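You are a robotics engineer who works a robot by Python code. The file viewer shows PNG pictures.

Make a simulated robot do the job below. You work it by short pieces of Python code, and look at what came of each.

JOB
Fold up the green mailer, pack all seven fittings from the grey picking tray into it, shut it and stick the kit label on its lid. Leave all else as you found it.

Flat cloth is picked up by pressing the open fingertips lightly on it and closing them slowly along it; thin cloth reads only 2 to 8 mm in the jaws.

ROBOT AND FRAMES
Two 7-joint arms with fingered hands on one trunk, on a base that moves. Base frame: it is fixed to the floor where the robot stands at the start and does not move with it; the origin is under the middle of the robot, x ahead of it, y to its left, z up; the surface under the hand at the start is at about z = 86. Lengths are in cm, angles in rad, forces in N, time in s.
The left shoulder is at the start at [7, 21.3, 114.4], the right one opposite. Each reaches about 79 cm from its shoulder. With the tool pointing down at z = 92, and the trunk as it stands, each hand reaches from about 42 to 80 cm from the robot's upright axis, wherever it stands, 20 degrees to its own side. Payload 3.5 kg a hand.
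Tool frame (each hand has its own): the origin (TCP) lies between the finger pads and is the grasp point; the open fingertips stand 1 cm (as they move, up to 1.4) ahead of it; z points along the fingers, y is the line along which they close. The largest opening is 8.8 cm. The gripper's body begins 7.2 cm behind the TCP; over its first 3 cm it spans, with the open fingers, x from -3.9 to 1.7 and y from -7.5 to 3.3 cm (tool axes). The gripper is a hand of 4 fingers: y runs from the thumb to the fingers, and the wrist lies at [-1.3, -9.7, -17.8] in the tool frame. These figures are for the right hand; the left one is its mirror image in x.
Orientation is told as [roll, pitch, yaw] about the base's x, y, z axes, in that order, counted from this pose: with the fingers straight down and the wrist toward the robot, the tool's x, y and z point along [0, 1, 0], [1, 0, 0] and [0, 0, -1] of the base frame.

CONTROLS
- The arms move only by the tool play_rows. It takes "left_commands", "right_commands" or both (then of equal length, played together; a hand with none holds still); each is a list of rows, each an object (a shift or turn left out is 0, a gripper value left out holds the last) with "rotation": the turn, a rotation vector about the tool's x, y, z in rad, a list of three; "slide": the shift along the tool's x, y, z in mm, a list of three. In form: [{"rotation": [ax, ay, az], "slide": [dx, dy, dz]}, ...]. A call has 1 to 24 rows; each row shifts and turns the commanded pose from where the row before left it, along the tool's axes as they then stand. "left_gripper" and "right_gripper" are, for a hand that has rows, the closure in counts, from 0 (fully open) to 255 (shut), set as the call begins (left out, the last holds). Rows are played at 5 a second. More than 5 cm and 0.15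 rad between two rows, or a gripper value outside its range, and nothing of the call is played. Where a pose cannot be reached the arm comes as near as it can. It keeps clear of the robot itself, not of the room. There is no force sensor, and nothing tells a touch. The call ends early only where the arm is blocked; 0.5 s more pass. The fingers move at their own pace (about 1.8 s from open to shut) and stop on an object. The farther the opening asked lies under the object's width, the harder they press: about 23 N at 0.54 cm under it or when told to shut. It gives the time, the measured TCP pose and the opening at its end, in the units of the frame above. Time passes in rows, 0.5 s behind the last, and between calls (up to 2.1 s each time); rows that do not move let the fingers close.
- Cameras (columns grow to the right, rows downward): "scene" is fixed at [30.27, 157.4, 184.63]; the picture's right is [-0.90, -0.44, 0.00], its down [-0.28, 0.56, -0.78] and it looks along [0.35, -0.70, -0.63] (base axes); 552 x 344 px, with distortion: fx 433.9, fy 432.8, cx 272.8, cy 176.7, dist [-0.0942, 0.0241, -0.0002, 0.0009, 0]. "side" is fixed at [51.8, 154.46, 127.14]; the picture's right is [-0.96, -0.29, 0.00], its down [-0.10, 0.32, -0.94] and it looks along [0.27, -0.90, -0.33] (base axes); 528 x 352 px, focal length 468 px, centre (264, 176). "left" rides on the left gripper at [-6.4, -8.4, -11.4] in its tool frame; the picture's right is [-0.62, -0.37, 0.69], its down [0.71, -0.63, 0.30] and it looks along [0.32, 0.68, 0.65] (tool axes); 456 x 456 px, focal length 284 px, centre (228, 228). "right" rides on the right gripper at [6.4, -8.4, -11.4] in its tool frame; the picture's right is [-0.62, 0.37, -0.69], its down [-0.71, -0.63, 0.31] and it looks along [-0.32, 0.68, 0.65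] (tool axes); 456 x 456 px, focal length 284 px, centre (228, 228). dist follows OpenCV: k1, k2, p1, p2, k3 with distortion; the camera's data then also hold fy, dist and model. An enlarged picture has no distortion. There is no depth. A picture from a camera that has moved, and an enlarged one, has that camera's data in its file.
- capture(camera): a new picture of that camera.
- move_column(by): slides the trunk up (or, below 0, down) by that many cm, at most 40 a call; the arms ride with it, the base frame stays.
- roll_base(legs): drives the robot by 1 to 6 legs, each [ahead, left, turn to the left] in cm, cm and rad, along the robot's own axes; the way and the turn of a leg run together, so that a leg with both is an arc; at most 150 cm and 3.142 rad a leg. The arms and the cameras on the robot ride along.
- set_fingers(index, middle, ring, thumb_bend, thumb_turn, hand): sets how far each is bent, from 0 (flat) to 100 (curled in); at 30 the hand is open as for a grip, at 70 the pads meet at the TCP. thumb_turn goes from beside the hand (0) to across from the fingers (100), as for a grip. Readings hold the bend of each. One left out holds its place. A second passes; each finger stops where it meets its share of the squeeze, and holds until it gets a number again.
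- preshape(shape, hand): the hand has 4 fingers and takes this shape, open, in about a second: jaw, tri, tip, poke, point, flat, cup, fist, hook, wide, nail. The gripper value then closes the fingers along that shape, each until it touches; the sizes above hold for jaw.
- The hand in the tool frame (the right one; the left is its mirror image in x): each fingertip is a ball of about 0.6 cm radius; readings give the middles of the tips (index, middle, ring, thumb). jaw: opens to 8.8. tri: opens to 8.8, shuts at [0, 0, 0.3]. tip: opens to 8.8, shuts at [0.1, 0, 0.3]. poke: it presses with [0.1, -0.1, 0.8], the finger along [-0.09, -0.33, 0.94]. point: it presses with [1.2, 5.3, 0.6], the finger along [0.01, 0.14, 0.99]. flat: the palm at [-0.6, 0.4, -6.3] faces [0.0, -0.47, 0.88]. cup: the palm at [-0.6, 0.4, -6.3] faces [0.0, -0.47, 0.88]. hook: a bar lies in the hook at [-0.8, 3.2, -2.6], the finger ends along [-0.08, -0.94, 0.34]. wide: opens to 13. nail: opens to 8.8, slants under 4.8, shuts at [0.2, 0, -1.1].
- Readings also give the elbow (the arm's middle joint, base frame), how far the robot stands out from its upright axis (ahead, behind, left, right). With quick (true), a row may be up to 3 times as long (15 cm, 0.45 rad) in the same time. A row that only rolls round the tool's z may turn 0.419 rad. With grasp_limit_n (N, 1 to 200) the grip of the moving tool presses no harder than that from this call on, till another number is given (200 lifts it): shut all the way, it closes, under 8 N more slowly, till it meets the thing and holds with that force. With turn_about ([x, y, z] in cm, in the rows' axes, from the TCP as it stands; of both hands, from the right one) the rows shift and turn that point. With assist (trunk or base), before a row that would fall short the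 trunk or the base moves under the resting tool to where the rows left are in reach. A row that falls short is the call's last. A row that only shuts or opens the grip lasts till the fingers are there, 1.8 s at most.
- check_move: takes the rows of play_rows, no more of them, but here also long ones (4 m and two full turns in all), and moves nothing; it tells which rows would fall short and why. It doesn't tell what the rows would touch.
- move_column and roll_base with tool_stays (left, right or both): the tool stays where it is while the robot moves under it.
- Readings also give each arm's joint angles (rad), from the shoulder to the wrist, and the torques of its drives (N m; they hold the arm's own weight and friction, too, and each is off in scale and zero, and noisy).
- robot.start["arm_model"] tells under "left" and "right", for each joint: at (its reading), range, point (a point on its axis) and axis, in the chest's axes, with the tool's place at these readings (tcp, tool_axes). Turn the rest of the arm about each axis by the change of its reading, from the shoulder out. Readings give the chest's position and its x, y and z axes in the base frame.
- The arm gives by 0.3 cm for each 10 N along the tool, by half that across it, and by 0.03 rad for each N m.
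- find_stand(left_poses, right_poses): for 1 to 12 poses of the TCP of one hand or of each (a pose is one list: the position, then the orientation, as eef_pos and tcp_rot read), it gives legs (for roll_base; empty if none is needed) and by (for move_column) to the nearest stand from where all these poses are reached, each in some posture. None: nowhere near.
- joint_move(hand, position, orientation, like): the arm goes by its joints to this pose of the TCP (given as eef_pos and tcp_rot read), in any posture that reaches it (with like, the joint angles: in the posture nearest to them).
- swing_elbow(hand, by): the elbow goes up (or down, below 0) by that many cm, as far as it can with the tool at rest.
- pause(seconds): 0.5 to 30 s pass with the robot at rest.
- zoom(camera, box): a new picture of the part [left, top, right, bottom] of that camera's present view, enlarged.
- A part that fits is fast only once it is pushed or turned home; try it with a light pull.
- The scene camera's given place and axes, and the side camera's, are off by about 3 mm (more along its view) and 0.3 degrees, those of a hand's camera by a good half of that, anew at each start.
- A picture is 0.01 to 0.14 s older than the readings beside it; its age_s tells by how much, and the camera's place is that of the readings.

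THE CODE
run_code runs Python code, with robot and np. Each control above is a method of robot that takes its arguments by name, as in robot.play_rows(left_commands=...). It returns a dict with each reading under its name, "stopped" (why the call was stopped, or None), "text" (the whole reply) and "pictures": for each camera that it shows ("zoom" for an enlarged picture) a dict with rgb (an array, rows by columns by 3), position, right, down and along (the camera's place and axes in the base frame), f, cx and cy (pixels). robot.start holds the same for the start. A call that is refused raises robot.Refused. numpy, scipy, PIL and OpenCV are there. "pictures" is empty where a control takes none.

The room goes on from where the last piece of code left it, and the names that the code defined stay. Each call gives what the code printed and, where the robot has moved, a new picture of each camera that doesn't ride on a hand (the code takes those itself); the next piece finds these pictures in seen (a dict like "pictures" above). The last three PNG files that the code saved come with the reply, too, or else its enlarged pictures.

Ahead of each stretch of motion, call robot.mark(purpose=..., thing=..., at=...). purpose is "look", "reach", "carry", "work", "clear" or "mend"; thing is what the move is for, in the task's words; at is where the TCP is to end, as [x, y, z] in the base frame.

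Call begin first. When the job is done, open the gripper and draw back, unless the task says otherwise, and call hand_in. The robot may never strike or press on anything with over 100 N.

Request:
begin()

```text
The code runs in /workdir/runs/start0.
clock: 0.0
left_eef_pos: [36.68, 44.74, 102.61]
left_tcp_rot: [-0.001, 0.001, 0.001]
left_grip_width: 8.75
left_shape: jaw
left_bend: [30.0, 30.0, 30.0, 30.0, 97.0]
left_fingertips: [[-0.43, 4.91, 0.24], [0.91, 4.98, 0.25], [2.35, 5.01, -0.05], [0.06, -4.96, 0.13]]
left_joint angles: [2.651, 0.122, -1.23, 2.157, -1.014, -0.154, -0.677]
left_joint torques: [10.48, -3.97, -1.48, -4.61, -0.77, 0.44, 0.03]
left_elbow: [21.55, 27.39, 139.42]
right_eef_pos: [55.18, 10.64, 107.12]
right_tcp_rot: [-0.001, 0.002, 0.001]
right_grip_width: 8.75
right_shape: jaw
right_bend: [30.0, 30.0, 30.0, 30.0, 97.0]
right_fingertips: [[0.53, 4.83, 0.23], [-0.9, 5.03, 0.29], [-2.32, 5.0, 0.04], [-0.06, -5.04, 0.04]]
right_joint angles: [2.265, -0.298, 1.126, 1.091, 1.176, -0.246, -0.141]
right_joint torques: [12.04, 6.93, 2.22, -3.05, -0.17, 0.4, 0.11]
right_elbow: [28.75, -10.42, 130.95]
trunk travel left (down, up): [-70.7, 13.3]
robot x, y, heading: [0.08, 0.18, -0.003]
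stands out: [61.6, 26.5, 51.1, 27.7]
chest position: [0.37, 0.18, 114.42]
chest axes: [[1.0, 0.0, -0.0028], [0.0, 1.0, -0.0019], [0.0028, 0.0019, 1.0]]
at 0 s; pictures: scene, side
```

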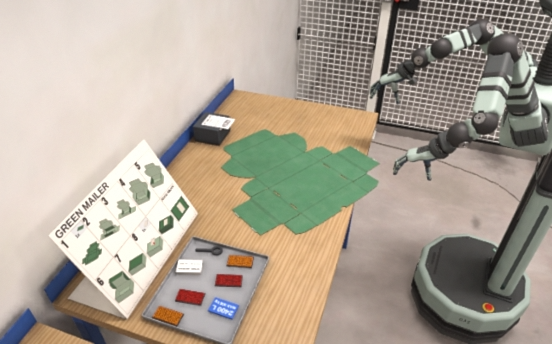

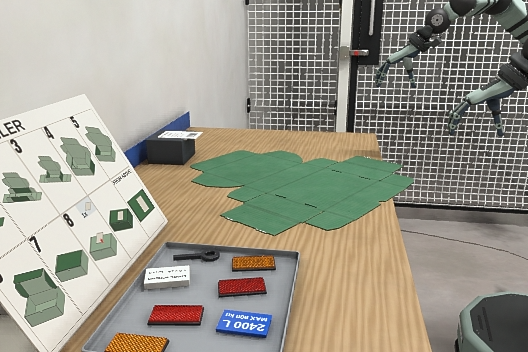

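```python
from PIL import Image
import numpy as np, cv2
print(robot.start.keys())
def save(p,name,s=1):
    im=Image.fromarray(np.asarray(p['rgb']).astype(np.uint8))
    if s!=1: im=im.resize((int(im.width*s),int(im.height*s)),Image.LANCZOS)
    im.save(name)
z1=robot.zoom(camera='scene',box=[40,130,210,325])['pictures']['zoom']
z2=robot.zoom(camera='scene',box=[210,110,390,250])['pictures']['zoom']
z3=robot.zoom(camera='side',box=[0,85,180,352])['pictures']['zoom']
print({k:(v if k!='rgb' else v.shape) for k,v in z1.items()})
save(z1,'a.png');save(z2,'b.png');save(z3,'c.png')
print(robot.start['arm_model'])
```

```text
dict_keys(['stopped', 'text', 'clock', 'left_eef_pos', 'left_tcp_rot', 'left_grip_width', 'left_shape', 'left_bend', 'left_fingertips', 'left_joint angles', 'left_joint torques', 'left_elbow', 'right_eef_pos', 'right_tcp_rot', 'right_grip_width', 'right_shape', 'right_bend', 'right_fingertips', 'right_joint angles', 'right_joint torques', 'right_elbow', 'trunk travel left (down, up)', 'robot x, y, heading', 'stands out', 'chest position', 'chest axes', 'pictures', 'arm_model'])
{'position': array([ 30.27, 157.4 , 184.63]), 'right': array([-0.896 , -0.4441,  0.    ]), 'down': array([-0.2791,  0.5631, -0.7778]), 'along': array([ 0.3454, -0.6969, -0.6285]), 'f': 741.8, 'cx': 511.6, 'cy': 82.3, 'age_s': 0.114, 'rgb': (347, 552, 3)}
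{'left': {'at': [2.65098, 0.122, -1.23081, 2.15635, -1.01334, -0.15307, -0.67684], 'range': [[-1.15192, 2.96706], [-0.40143, 2.56563], [-2.56563, 2.56563], [0.03491, 2.51327], [-1.46608, 1.46608], [-2.00713, 2.00713], [-3.00197, 3.00197]], 'point': [[6.68, 14.33, 0.06], [6.68, 21.08, 0.07], [10.8, 22.14, 7.84], [21.1, 27.33, 25.22], [21.36, 44.93, 11.45], [26.37, 45.64, 6.29], [29.7, 45.65, 1.91]], 'axis': [[0.0, -1.0, -0.0019], [-0.8834, -0.0009, 0.4686], [-0.4651, -0.1201, -0.8771], [-0.8519, 0.3302, 0.4066], [0.5207, 0.6175, 0.5895], [0.4985, -0.7805, 0.3772], [-0.6055, -0.0021, 0.7959]], 'slides': [False, False, False, False, False, False, False], 'tcp': [36.14, 44.42, -11.45], 'tool_axes': [[-0.0001, 1.0, 0.0026], [1.0, 0.0, 0.0046], [0.0046, 0.0026, -1.0]]}, 'right': {'at': [2.26526, -0.29897, 1.12609, 1.09101, 1.17688, -0.24644, -0.1412], 'range': [[-1.15192, 2.96706], [-0.40143, 2.56563], [-2.56563, 2.56563], [0.03491, 2.51327], [-1.46608, 1.46608], [-2.00713, 2.00713], [-3.00197, 3.00197]], 'point': [[6.68, -14.75, 0.01], [6.68, -21.5, 0.0], [13.16, -18.9, 5.43], [28.51, -10.34, 16.68], [39.2, 9.23, 15.4], [44.84, 9.0, 10.87], [48.17, 9.01, 6.5]], 'axis': [[0.0, -1.0, -0.0019], [0.6422, 0.0014, -0.7665], [0.7325, 0.2934, 0.6142], [-0.6769, 0.4099, 0.6114], [-0.6164, 0.1384, -0.7752], [-0.1118, -0.9898, -0.0878], [0.6056, 0.0022, -0.7958]], 'slides': [False, False, False, False, False, False, False], 'tcp': [54.61, 10.31, -6.86], 'tool_axes': [[-0.0002, 1.0, 0.0026], [1.0, 0.0001, 0.0047], [0.0047, 0.0026, -1.0]]}}
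at 0 s; pictures: a.png, b.png, c.png
```

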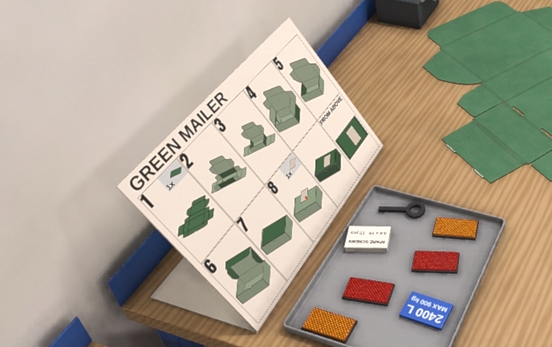

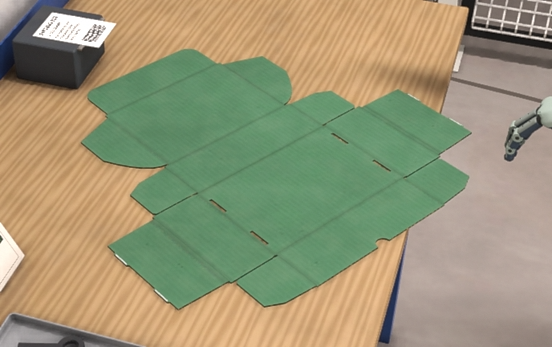

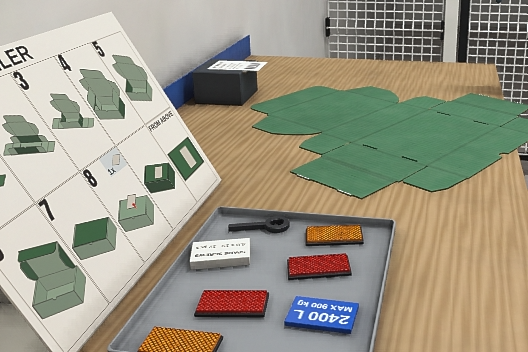

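```python
def zz(cam,box):
    return robot.zoom(camera=cam,box=box)['pictures']['zoom']
def tile(ps,name,cols=2,s=1):
    ims=[np.asarray(p['rgb'] if isinstance(p,dict) else p) for p in ps]
    h=max(i.shape[0] for i in ims); w=max(i.shape[1] for i in ims)
    rows=(len(ims)+cols-1)//cols
    out=np.zeros((rows*h,cols*w,3),np.uint8)
    for k,i in enumerate(ims):
        r,c=divmod(k,cols); out[r*h:r*h+i.shape[0],c*w:c*w+i.shape[1]]=i
    im=Image.fromarray(out)
    if s!=1: im=im.resize((int(im.width*s),int(im.height*s)),Image.LANCZOS)
    im.save(name)
ps=[zz('scene',b) for b in ([55,212,135,270],[95,180,175,230],[110,150,190,200],[80,255,160,305])]
tile(ps,'a.png',2,1.4)
ps=[zz('side',b) for b in ([0,150,88,208],[50,115,138,173],[0,255,100,330],[75,175,165,265])]
tile(ps,'b.png',2,1.4)
```

```text
at 0 s; pictures: a.png, b.png
```

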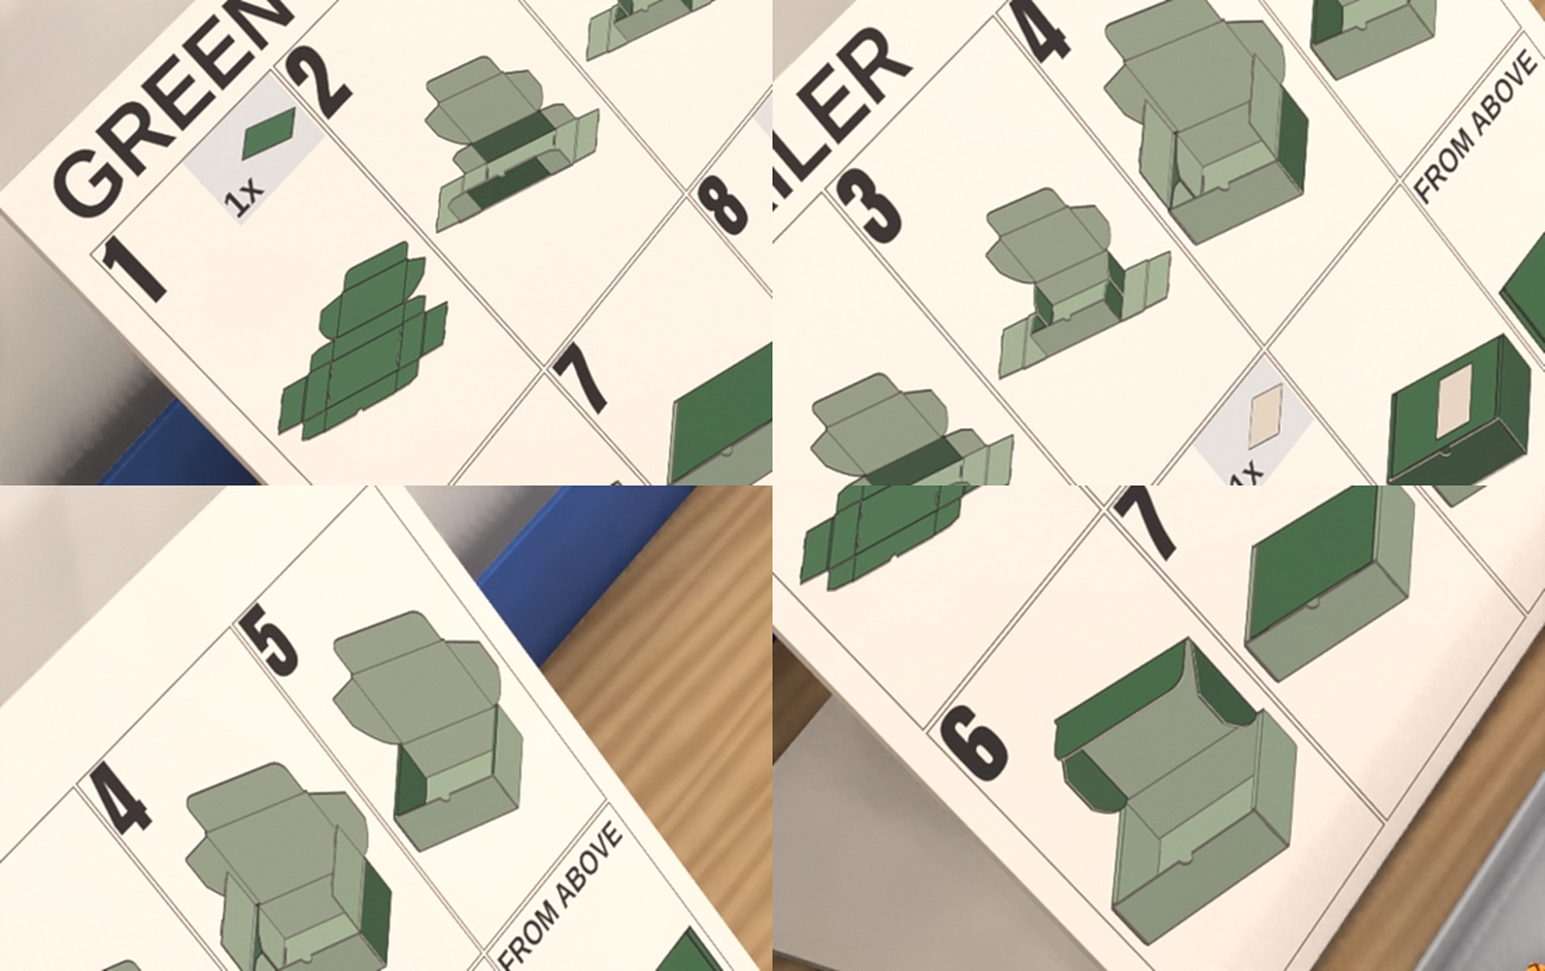

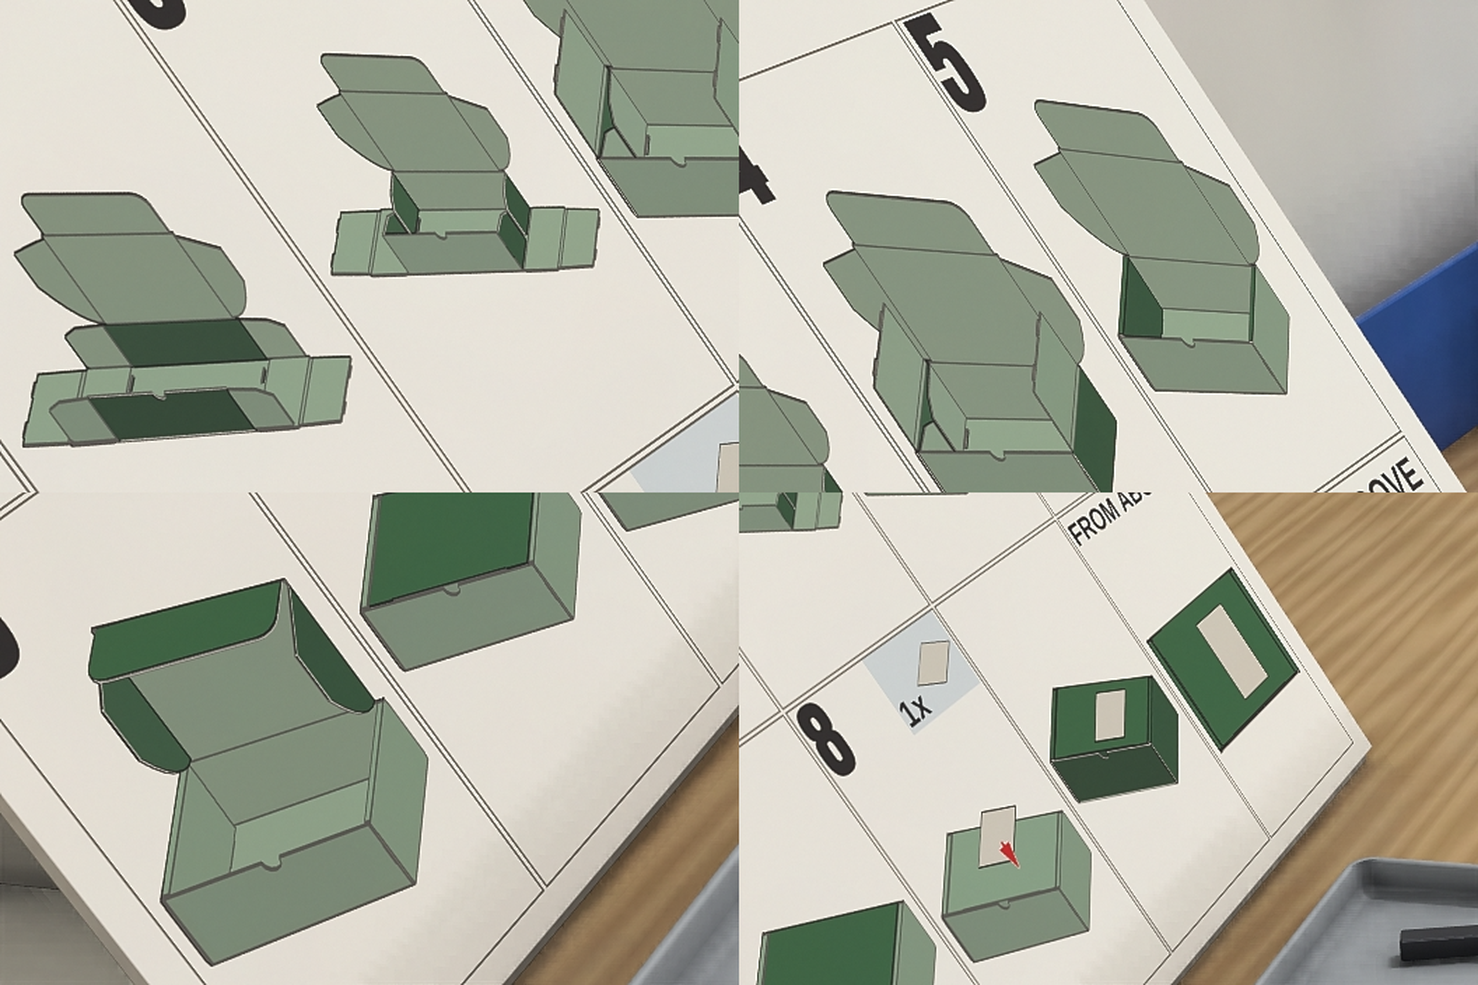

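```python
def proj(p,X):
    X=np.asarray(X,float); d=X-p['position']
    zc=d@p['along']
    return np.stack([p['cx']+p['f']*(d@p['right'])/zc, p['cy']+p['f']*(d@p['down'])/zc],-1)
def ray(p,u,v):
    d=p['along']+p['right']*(u-p['cx'])/p['f']+p['down']*(v-p['cy'])/p['f']
    return d/np.linalg.norm(d)
def onz(p,u,v,z):
    d=ray(p,u,v); return p['position']+d*(z-p['position'][2])/d[2]
def tri(obs):
    A=np.zeros((3,3));b=np.zeros(3)
    for p,u,v in obs:
        d=ray(p,u,v);M=np.eye(3)-np.outer(d,d);A+=M;b+=M@p['position']
    X=np.linalg.solve(A,b)
    return X,[np.linalg.norm(np.cross(X-p['position'],ray(p,u,v))) for p,u,v in obs]
def mosaic(cam,box,w=92,h=57):
    ps=[]
    l,t,r,b=box
    nx=int(np.ceil((r-l-8)/(w-8)));ny=int(np.ceil((b-t-6)/(h-6)))
    for i in range(nx):
        for j in range(ny):
            x0=l+(r-l-w)*(i/max(nx-1,1));y0=t+(b-t-h)*(j/max(ny-1,1))
            ps.append(zz(cam,[int(x0),int(y0),int(x0)+w,int(y0)+h]))
    return ps
def ortho(ps,x0,x1,y0,y1,z,res=20,grid=5,name=None):
    # picture: up=+x, left=+y
    H=int((x1-x0)*res);W=int((y1-y0)*res)
    xs=x1-(np.arange(H)+.5)/res; ys=y1-(np.arange(W)+.5)/res
    X=np.stack([np.repeat(xs[:,None],W,1),np.repeat(ys[None,:],H,0),np.full((H,W),z)],-1)
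    out=np.zeros((H,W,3),np.float32);best=np.zeros((H,W))
    for p in ps:
        uv=proj(p,X);h,w=p['rgb'].shape[:2]
        m=np.minimum(np.minimum(uv[...,0],w-1-uv[...,0]),np.minimum(uv[...,1],h-1-uv[...,1]))
        im=cv2.remap(np.asarray(p['rgb']),(uv[...,0]-.5).astype(np.float32),(uv[...,1]-.5).astype(np.float32),cv2.INTER_CUBIC)
        k=m>best;out[k]=im[k];best[k]=m[k]
    out=out.astype(np.uint8).copy()
    if grid:
        for x in np.arange(np.ceil(x0/grid)*grid,x1,grid):
            r=int((x1-x)*res);cv2.line(out,(0,r),(12,r),(255,255,0),1);cv2.putText(out,'%g'%x,(14,r+4),0,.45,(255,255,0),1)
            for y in np.arange(np.ceil(y0/grid)*grid,y1,grid):
                c=int((y1-y)*res);cv2.drawMarker(out,(c,r),(255,255,0),0,5,1)
        for y in np.arange(np.ceil(y0/grid)*grid,y1,grid):
            c=int((y1-y)*res);cv2.putText(out,'%g'%y,(c-8,14),0,.45,(255,255,0),1)
    if name: Image.fromarray(out).save(name)
    return out
ms=mosaic('scene',[185,105,390,245]); md=mosaic('side',[140,120,420,245],88,58)
print(len(ms),len(md),ms[0]['rgb'].shape,ms[0]['f'])
ortho(ms,40,110,-10,70,86,res=16,name='a.png');ortho(md,40,110,-10,70,86,res=16,name='b.png')
```

```text
9 12 (347, 552, 3) 2587.3
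at 0 s; pictures: a.png, b.png
```

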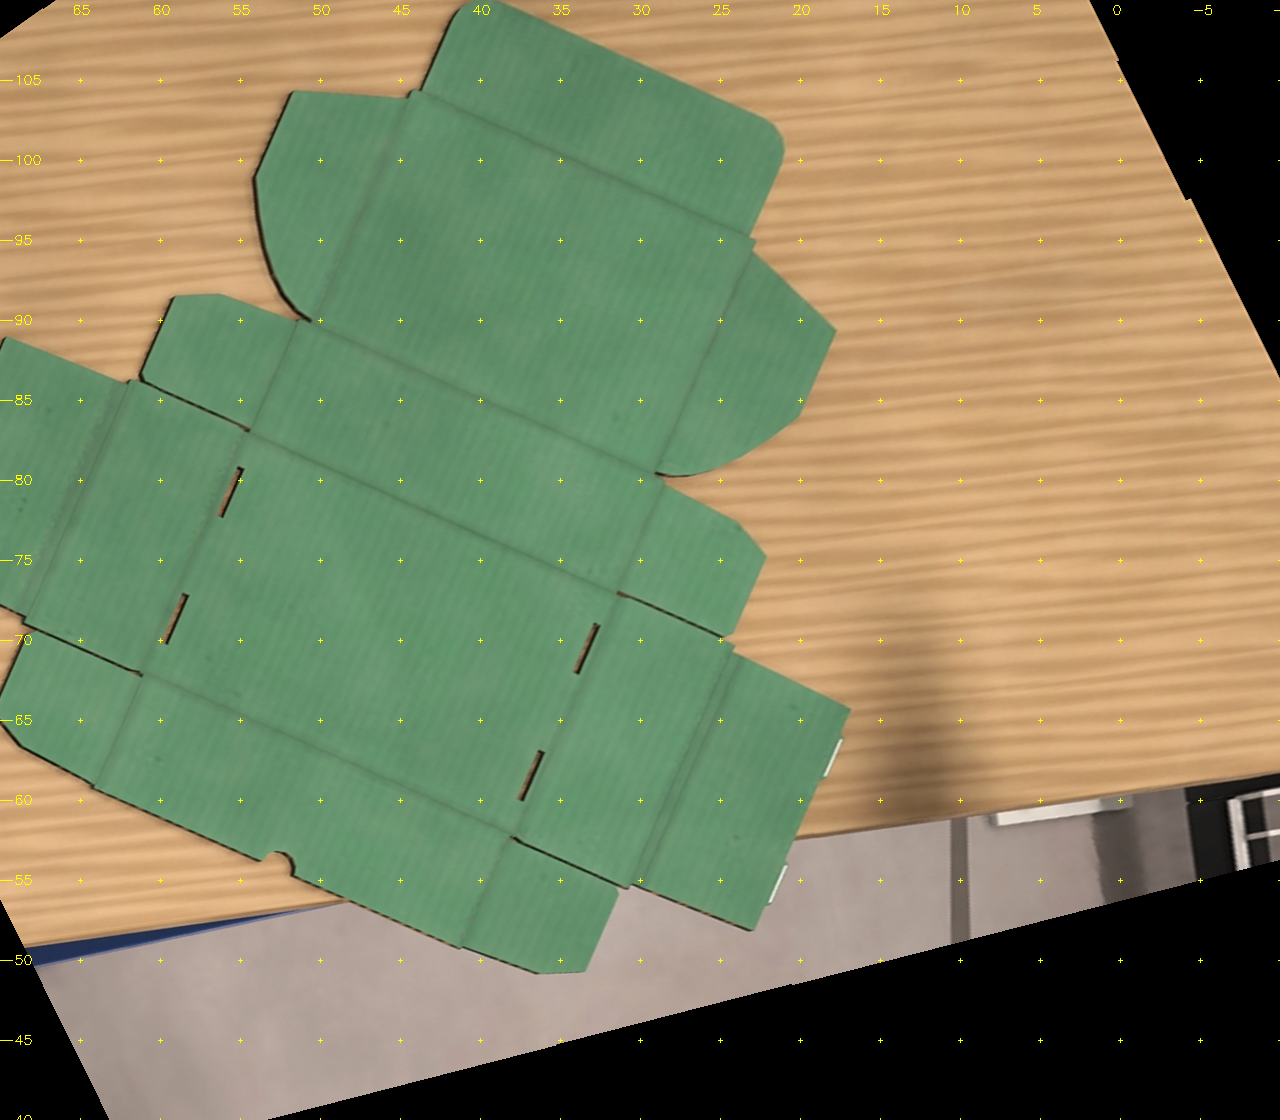

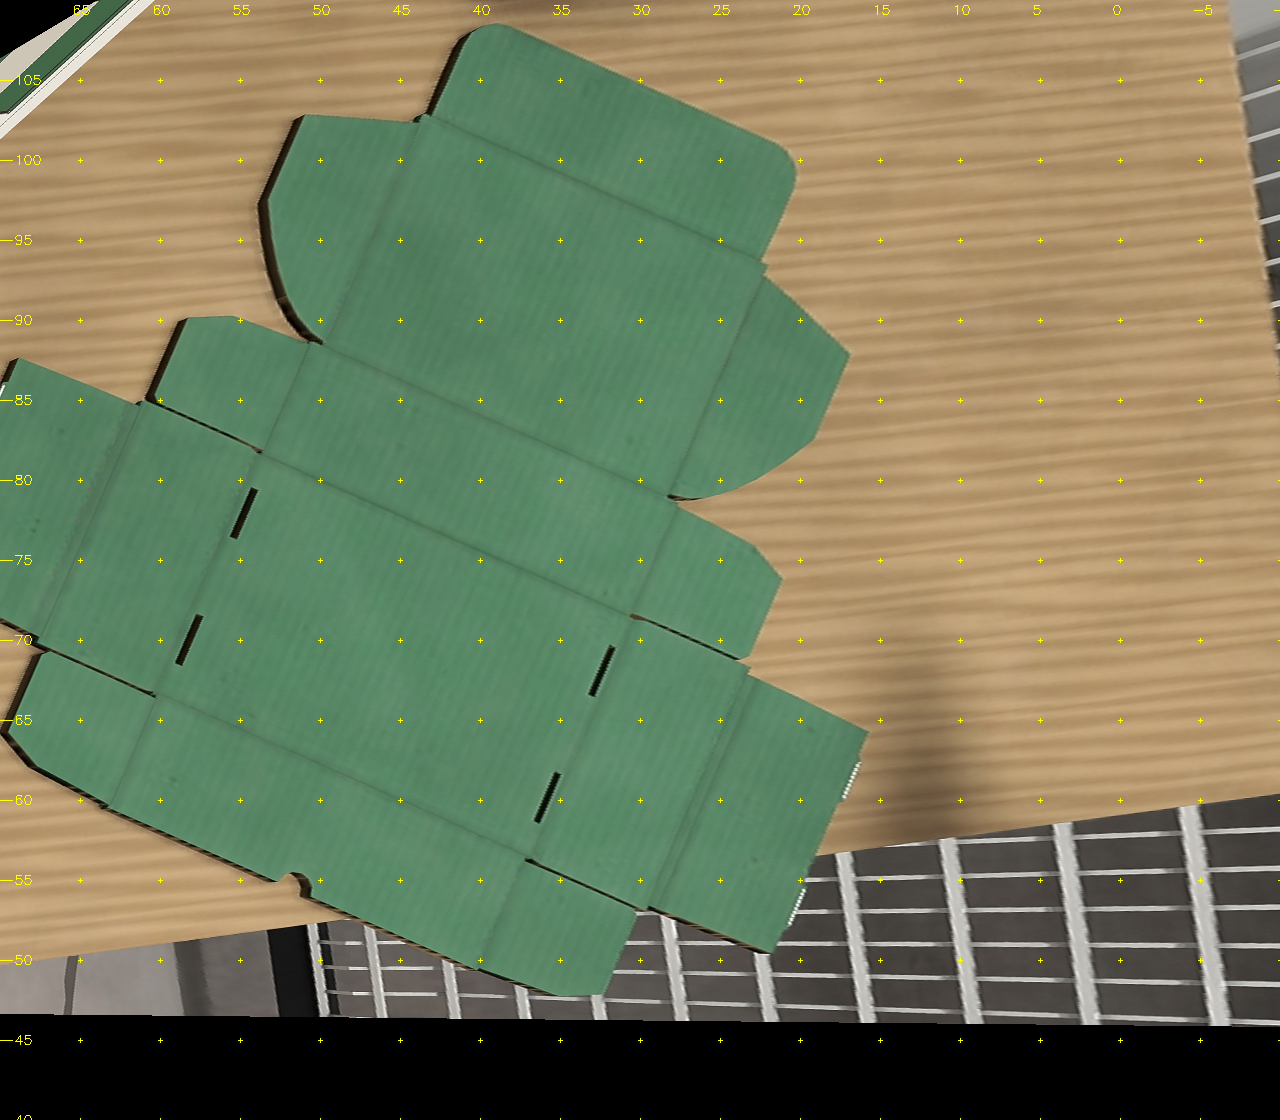

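```python
pl=robot.capture(camera='left')['pictures']['left'];pr=robot.capture(camera='right')['pictures']['right']
tile([pl,pr],'a.png',2,1.5)
ms=mosaic('scene',[40,70,400,344]); print(len(ms))
ortho(ms,35,135,-25,135,86,res=9,grid=10,name='b.png');
print({k:v for k,v in pl.items() if k!='rgb'})
```

```text
30
{'position': array([ 28.55,  38.58, 113.89]), 'right': array([-0.37  , -0.6218, -0.6903]), 'down': array([-0.6305,  0.7138, -0.3049]), 'along': array([ 0.6824,  0.3225, -0.6561]), 'f': 283.9, 'cx': 228.0, 'cy': 228.0, 'age_s': 0.046}
at 0 s; pictures: a.png, b.png
```

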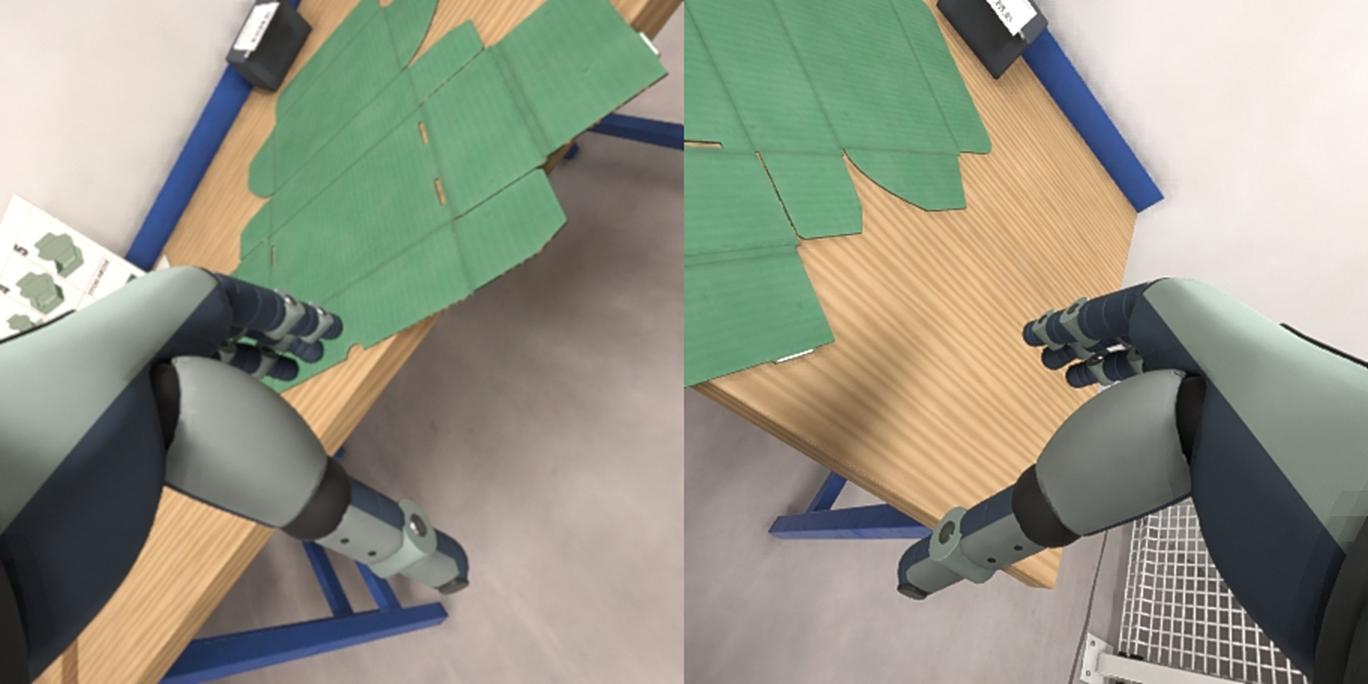

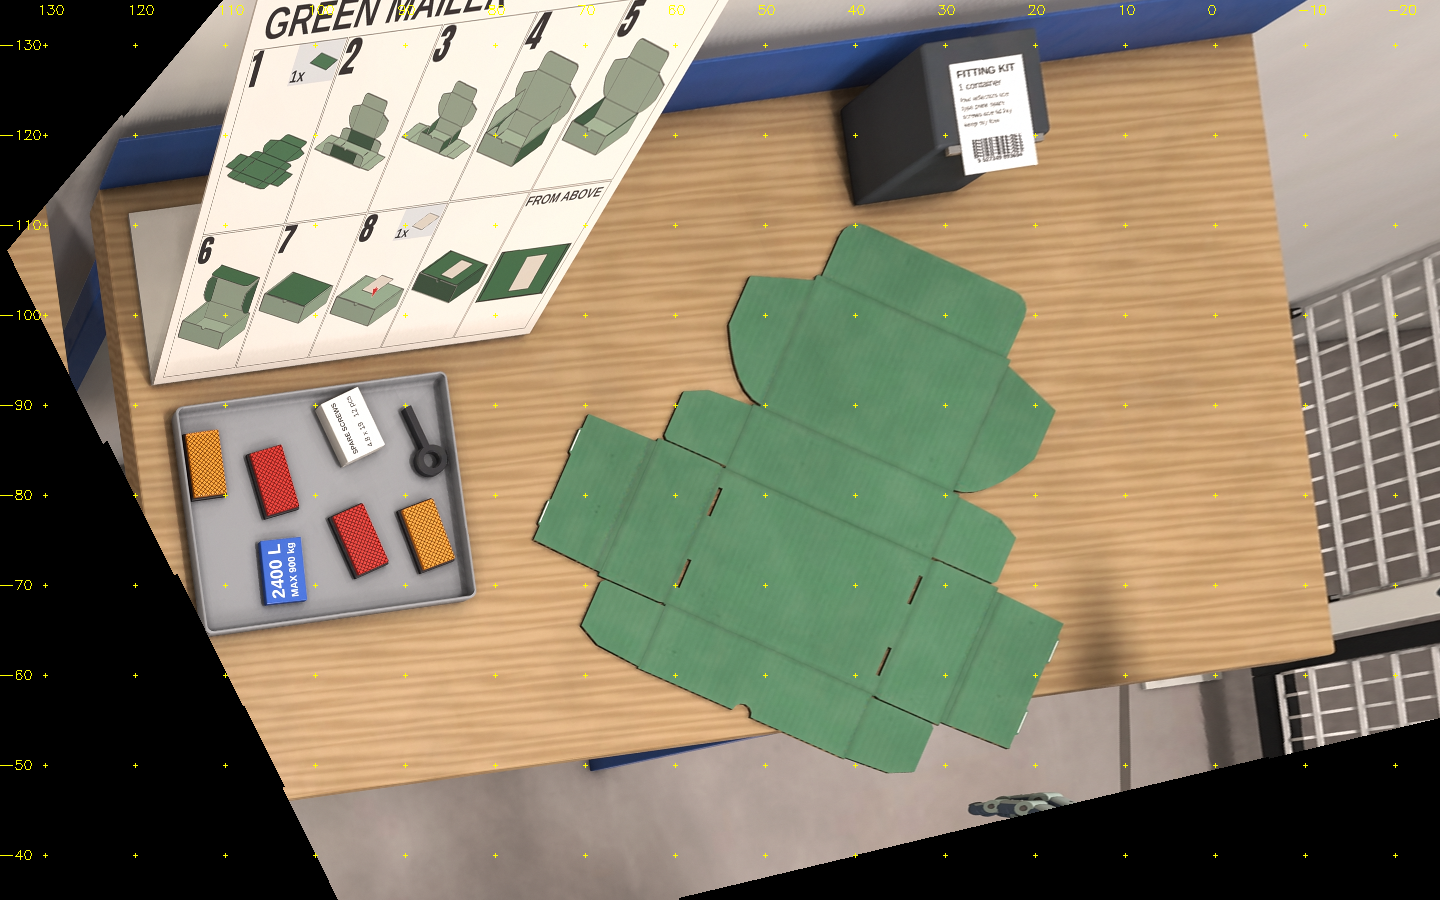

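```python
mL=mosaic('left',[130,0,456,280],114,114); mR=mosaic('right',[0,0,260,280],114,114)
print(len(mL),len(mR),mL[0]['rgb'].shape)
oL=ortho(mL,45,125,10,80,86,res=16,name='a.png');oR=ortho(mR,45,125,10,80,86,res=16,name='b.png')
```

```text
9 9 (456, 456, 3)
at 0 s; pictures: a.png, b.png
```

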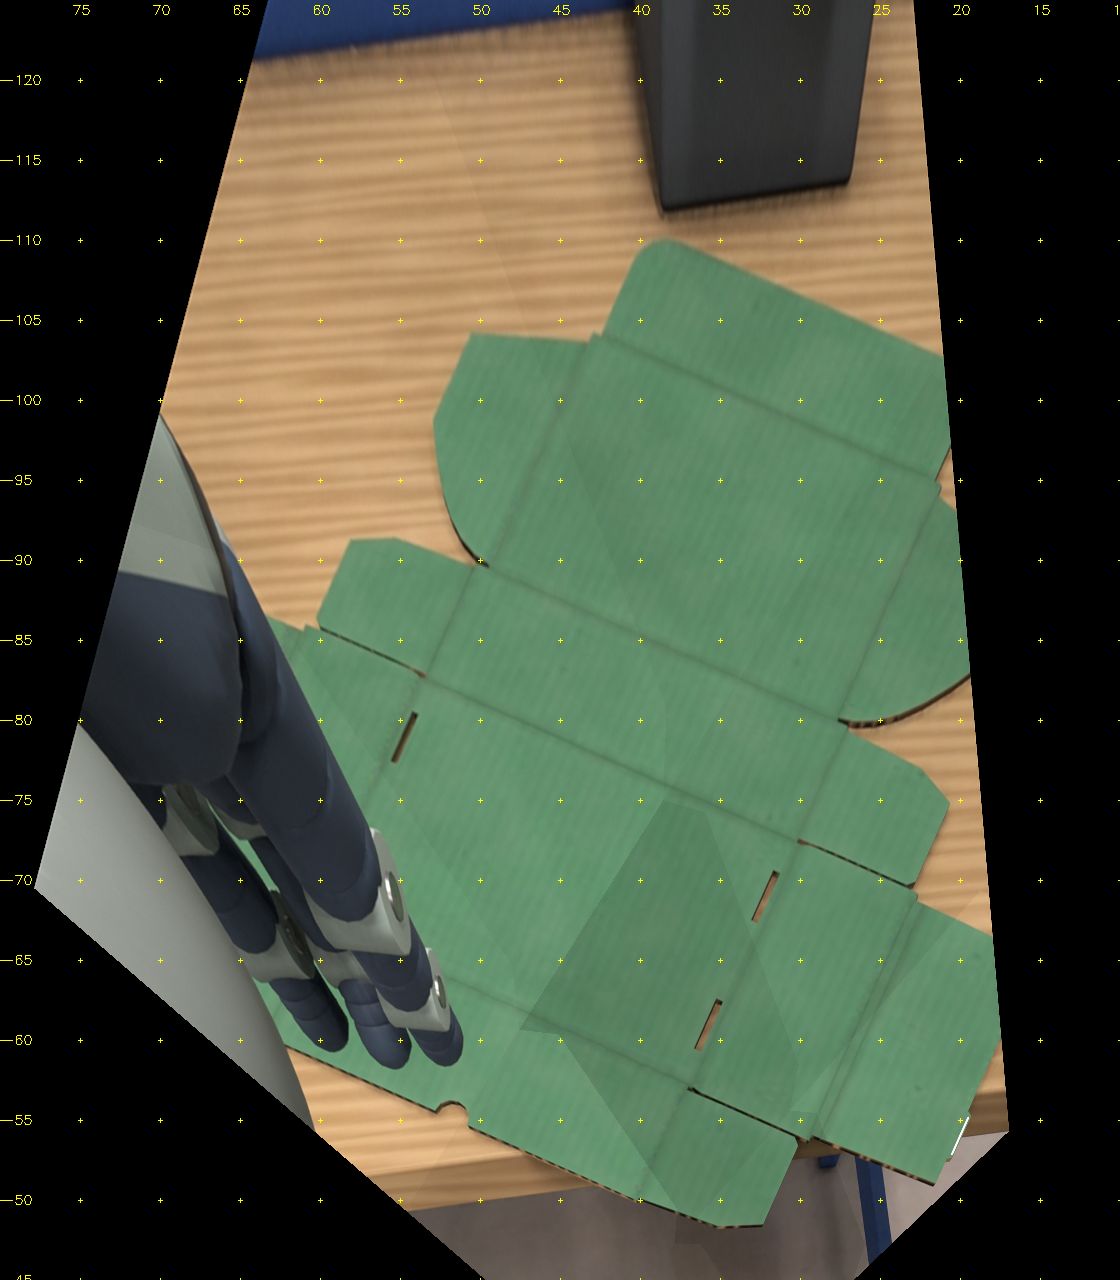

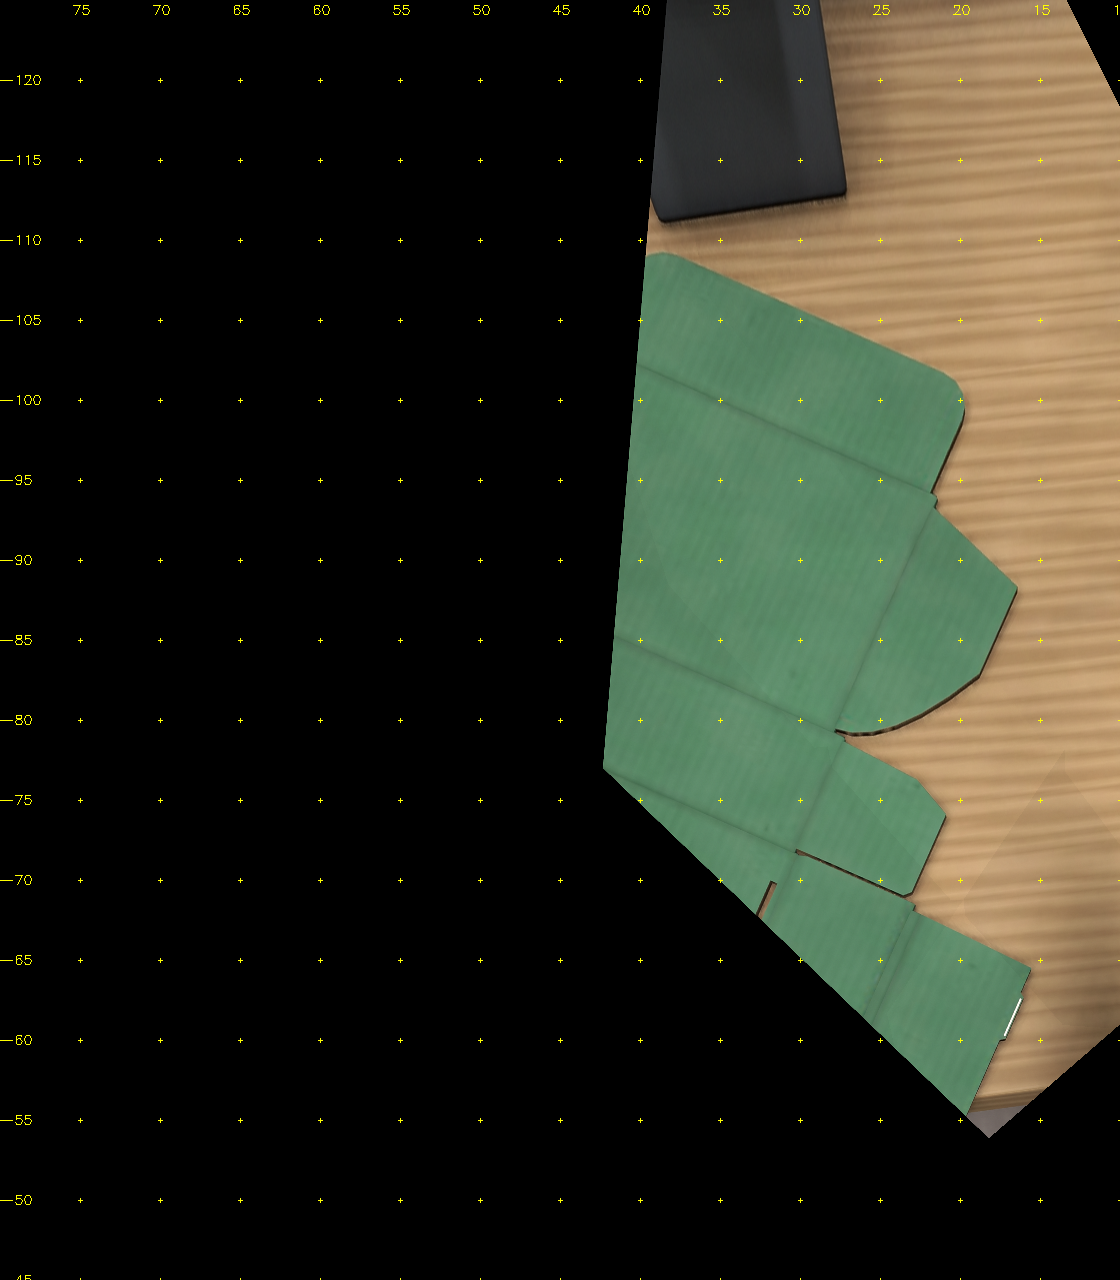

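```python
from scipy.spatial.transform import Rotation as Rot
R0=np.array([[0,1,0],[1,0,0],[0,0,-1.]]).T
def rpy2R(r): return Rot.from_euler('xyz',r).as_matrix()@R0
def R2rpy(R): return Rot.from_matrix(R@R0.T).as_euler('xyz')
S=robot.start
def pose(h,s=None):
    s=s or S
    return np.array(s[h+'_eef_pos'],float),rpy2R(s[h+'_tcp_rot'])
def tips(h,s=None):
    s=s or S
    p,R=pose(h,s); return p+np.array(s[h+'_fingertips'])@R.T
zs=[zz('scene',[360,65,452,122]),zz('scene',[380,135,472,192]),zz('side',[355,45,443,103]),zz('side',[430,90,518,148])]
ims=[]
for p,h in zip(zs,['right','left','right','left']):
    im=p['rgb'].copy()
    uv=proj(p,tips(h));print(h,uv.round(1).tolist())
    for u,v in uv: cv2.circle(im,(int(u),int(v)),2,(255,0,0),-1)
    ims.append(im)
tile(ims,'a.png',2,1.5)
```

```text
right [[90.0, 193.0], [93.0, 183.6], [100.1, 170.8], [246.7, 219.6]]
left [[125.3, 198.0], [118.0, 211.6], [112.0, 222.1], [313.1, 252.8]]
right [[137.9, 240.4], [135.7, 237.4], [138.7, 228.5], [347.7, 243.0]]
left [[121.3, 237.8], [121.8, 246.2], [124.8, 247.2], [413.4, 256.3]]
at 0 s; pictures: a.png
```

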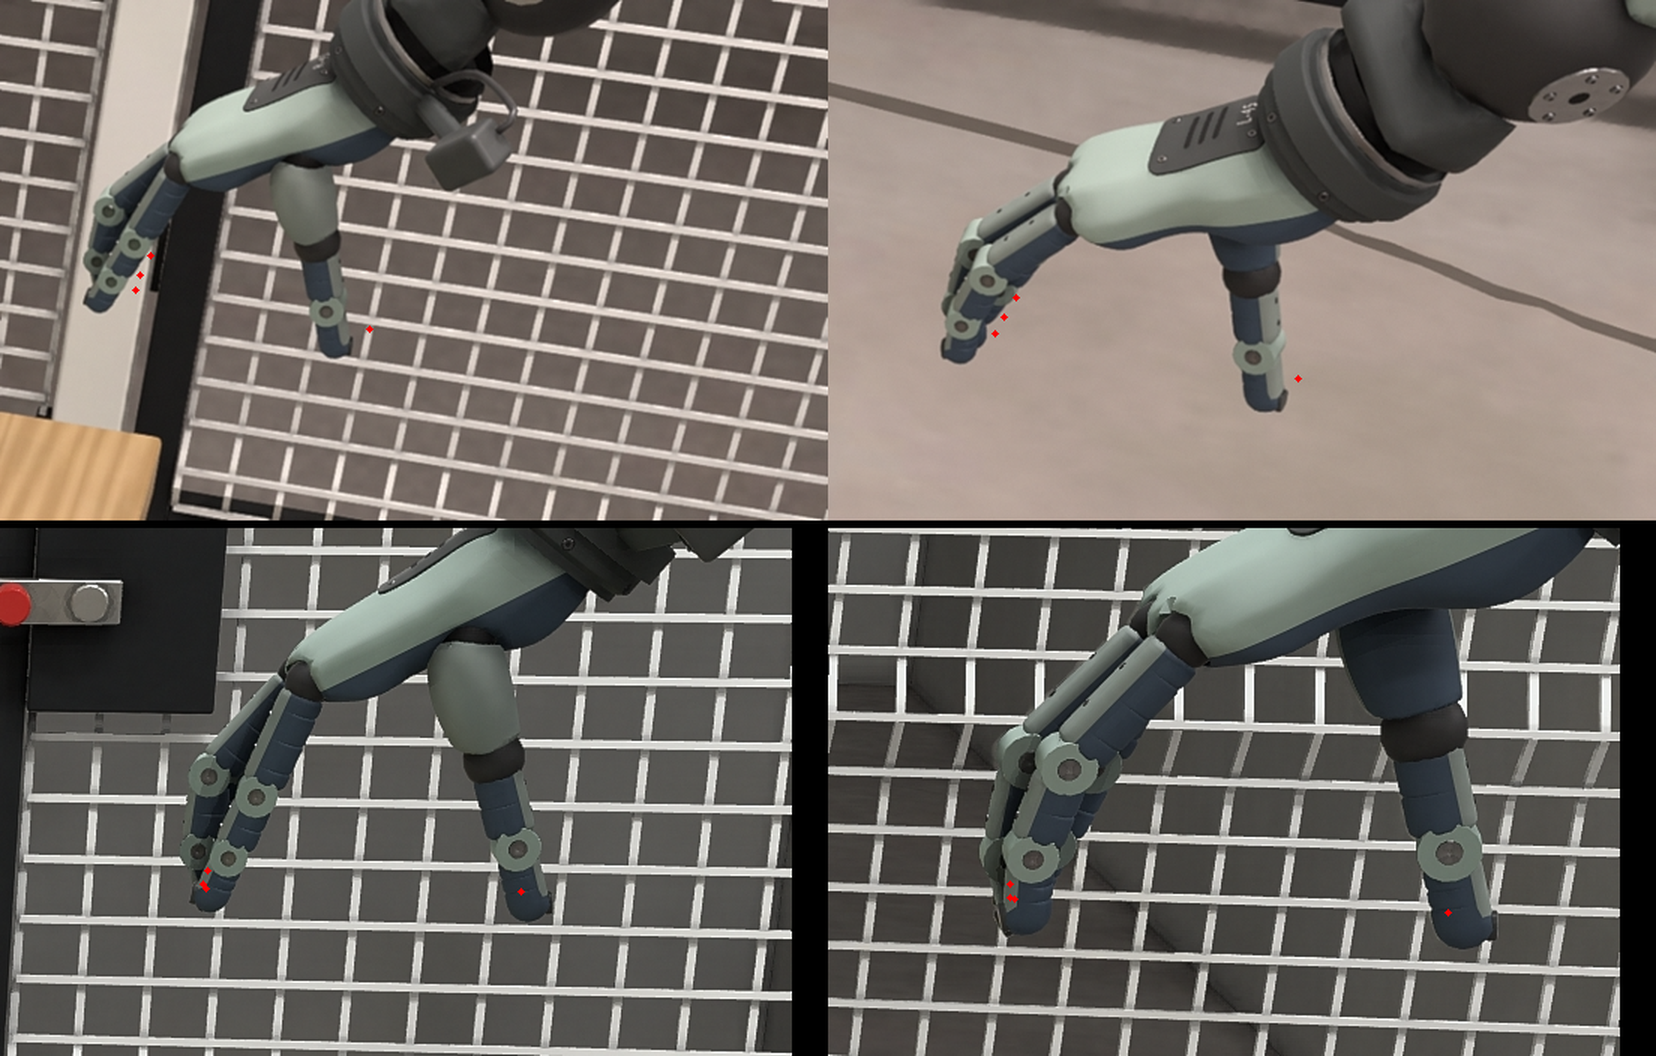

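```python
from scipy.optimize import least_squares
def o2w(c,r,x1,y1,res=16,z=86): return np.array([x1-r/res,y1-c/res,z])
obs={'scene':({1:(766,556),2:(836,330),3:(851,709),4:(752,930),5:(587,648),6:(531,775),7:(231,492),8:(293,92),9:(175,297),10:(585,971)},110,70,ms[0]),
'side':({1:(783,578),2:(850,353),3:(868,731),4:(771,953),5:(602,670),6:(547,797),7:(244,513),8:(304,115),9:(187,318),10:(603,993)},110,70,md[0]),
'left':({1:(949,803),4:(934,1184),5:(765,896),6:(708,1025),7:(404,737),8:(471,333),9:(350,540),10:(762,1224)},125,80,mL[0]),
'right':({1:(946,816),2:(1018,588),3:(1031,969)},125,80,mR[0])}
rays=[]
for c,(d,x1,y1,p) in obs.items():
    for k,(u,v) in d.items():
        w=o2w(u,v,x1,y1)-p['position'];rays.append((c,k,w/np.linalg.norm(w)))
C0={c:obs[c][3]['position'].copy() for c in obs}
tR,tL=tips('right'),tips('left')
known=[('scene',tR[3],ray(zs[0],223.3,228)),('scene',tR[0],ray(zs[0],65.3,200)),('scene',tL[3],ray(zs[1],290.7,262)),('scene',tL[2],ray(zs[1],88,231.3)),
('side',tR[3],ray(zs[2],351.3,250)),('side',tR[0],ray(zs[2],140,244.7)),('side',tL[3],ray(zs[3],423.3,262.7)),('side',tL[2],ray(zs[3],133.3,256))]
cams=list(obs)
def res(x):
    r=[];cp={c:x[6*i:6*i+6] for i,c in enumerate(cams)};zt=x[24];P=x[25:].reshape(-1,2)
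    for c,k,d in rays:
        X=np.r_[P[k-1],zt];dd=Rot.from_rotvec(cp[c][3:]).apply(d)
        r+=list(np.cross(X-C0[c]-cp[c][:3],dd)/0.07)
    for c,X,d in known:
        dd=Rot.from_rotvec(cp[c][3:]).apply(d);r+=list(np.cross(X-C0[c]-cp[c][:3],dd)/0.12)
    for c in cams:
        s=1 if c in('scene','side') else .6
        r+=list(cp[c][:3]/(.3*s))+list(cp[c][3:]/(.005*s))
    return np.array(r)
x0=np.r_[np.zeros(24),86,np.array([o2w(*obs['side'][0][k],110,70)[:2] for k in range(1,11)]).ravel()]
sol=least_squares(res,x0);print(sol.cost,sol.x[:24].reshape(4,6).round(4),sol.x[24],sol.x[25:].reshape(-1,2).round(2))
cov=np.linalg.inv(sol.jac.T@sol.jac);print(np.sqrt(np.diag(cov))[24:29])
CORR={c:sol.x[6*i:6*i+6] for i,c in enumerate(cams)}
def fix(p,c):
    q=dict(p)
    if c in('scene','side'):
        Rm=Rot.from_rotvec(CORR[c][3:]).as_matrix()
        q['position']=p['position']+CORR[c][:3]
        for k in('right','down','along'): q[k]=Rm@p[k]
    return q
```

```text
7.622714909630384 [[-9.830e-02 -2.994e-01  2.180e-02 -3.800e-03  1.900e-03 -6.700e-03]
 [ 3.056e-01 -1.627e-01  1.696e-01 -5.000e-04 -3.300e-03 -1.200e-03]
 [-3.460e-02 -4.140e-02 -4.430e-02  1.000e-03  1.000e-04  1.000e-03]
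 [ 1.478e-01  5.030e-02  9.770e-02  7.000e-04 -1.700e-03  3.000e-04]] 86.30376531150102 [[ 74.12  20.95]
 [ 88.25  16.47]
 [ 64.55  15.64]
 [ 50.71  21.87]
 [ 68.42  32.27]
 [ 60.49  35.8 ]
 [ 78.26  54.57]
 [103.25  50.5 ]
 [ 90.49  57.97]
 [ 48.23  32.45]]
[0.0873239  0.0868887  0.15275053 0.11238828 0.17584342]
at 0 s; pictures: none, as the robot has not moved
```

```python
def Z(cam,box): return fix(zz(cam,box),cam)
def mos(cam,box,w=None,h=None):
    w=w or {'scene':92,'side':88}.get(cam,114);h=h or {'scene':57,'side':58}.get(cam,114)
    return [fix(p,cam) for p in mosaic(cam,box,w,h)]
def plane(ps,O,U,V,u0,u1,v0,v1,res=20,grid=5,name=None):
    # picture: up=+U, left=+V
    H=int((u1-u0)*res);W=int((v1-v0)*res)
    us=u1-(np.arange(H)+.5)/res; vs=v1-(np.arange(W)+.5)/res
    X=np.asarray(O)+us[:,None,None]*np.asarray(U)+vs[None,:,None]*np.asarray(V)
    out=np.zeros((H,W,3),np.float32);best=np.zeros((H,W))
    for p in ps:
        uv=proj(p,X);h,w=p['rgb'].shape[:2]
        m=np.minimum(np.minimum(uv[...,0],w-1-uv[...,0]),np.minimum(uv[...,1],h-1-uv[...,1]))
        m=np.where((X-p['position'])@p['along']>0,m,-1)
        im=cv2.remap(np.asarray(p['rgb']),(uv[...,0]-.5).astype(np.float32),(uv[...,1]-.5).astype(np.float32),cv2.INTER_CUBIC)
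        k=m>best;out[k]=im[k];best[k]=m[k]
    out=out.astype(np.uint8).copy()
    if grid:
        for x in np.arange(np.ceil(u0/grid)*grid,u1,grid):
            r=int((u1-x)*res);cv2.putText(out,'%g'%x,(2,r+4),0,.45,(255,255,0),1)
            for y in np.arange(np.ceil(v0/grid)*grid,v1,grid):
                c=int((v1-y)*res);cv2.drawMarker(out,(c,r),(255,255,0),0,5,1)
        for y in np.arange(np.ceil(v0/grid)*grid,v1,grid):
            c=int((v1-y)*res);cv2.putText(out,'%g'%y,(c-8,14),0,.45,(255,255,0),1)
    if name: Image.fromarray(out).save(name)
    return out
P=sol.x[25:].reshape(-1,2)
Vv=(P[6]-P[4]);Vv/=np.linalg.norm(Vv);th=np.arctan2(-Vv[0],Vv[1]);print(np.degrees(th))
Ob=np.r_[(P[6]+P[5])/2,86.3];print(Ob)
Ub=np.array([np.cos(th),np.sin(th),0]);Vb=np.array([-np.sin(th),np.cos(th),0])
msf=[fix(p,'scene') for p in ms]
plane(msf,Ob,Ub,Vb,-20,42,-31,31,res=22,name='a.png');
plane([fix(p,'side') for p in md],Ob,Ub,Vb,-20,42,-31,31,res=22,name='b.png');
```

```text
-23.830132295844425
[69.37646458 45.18237075 86.3       ]
at 0 s; pictures: a.png, b.png
```

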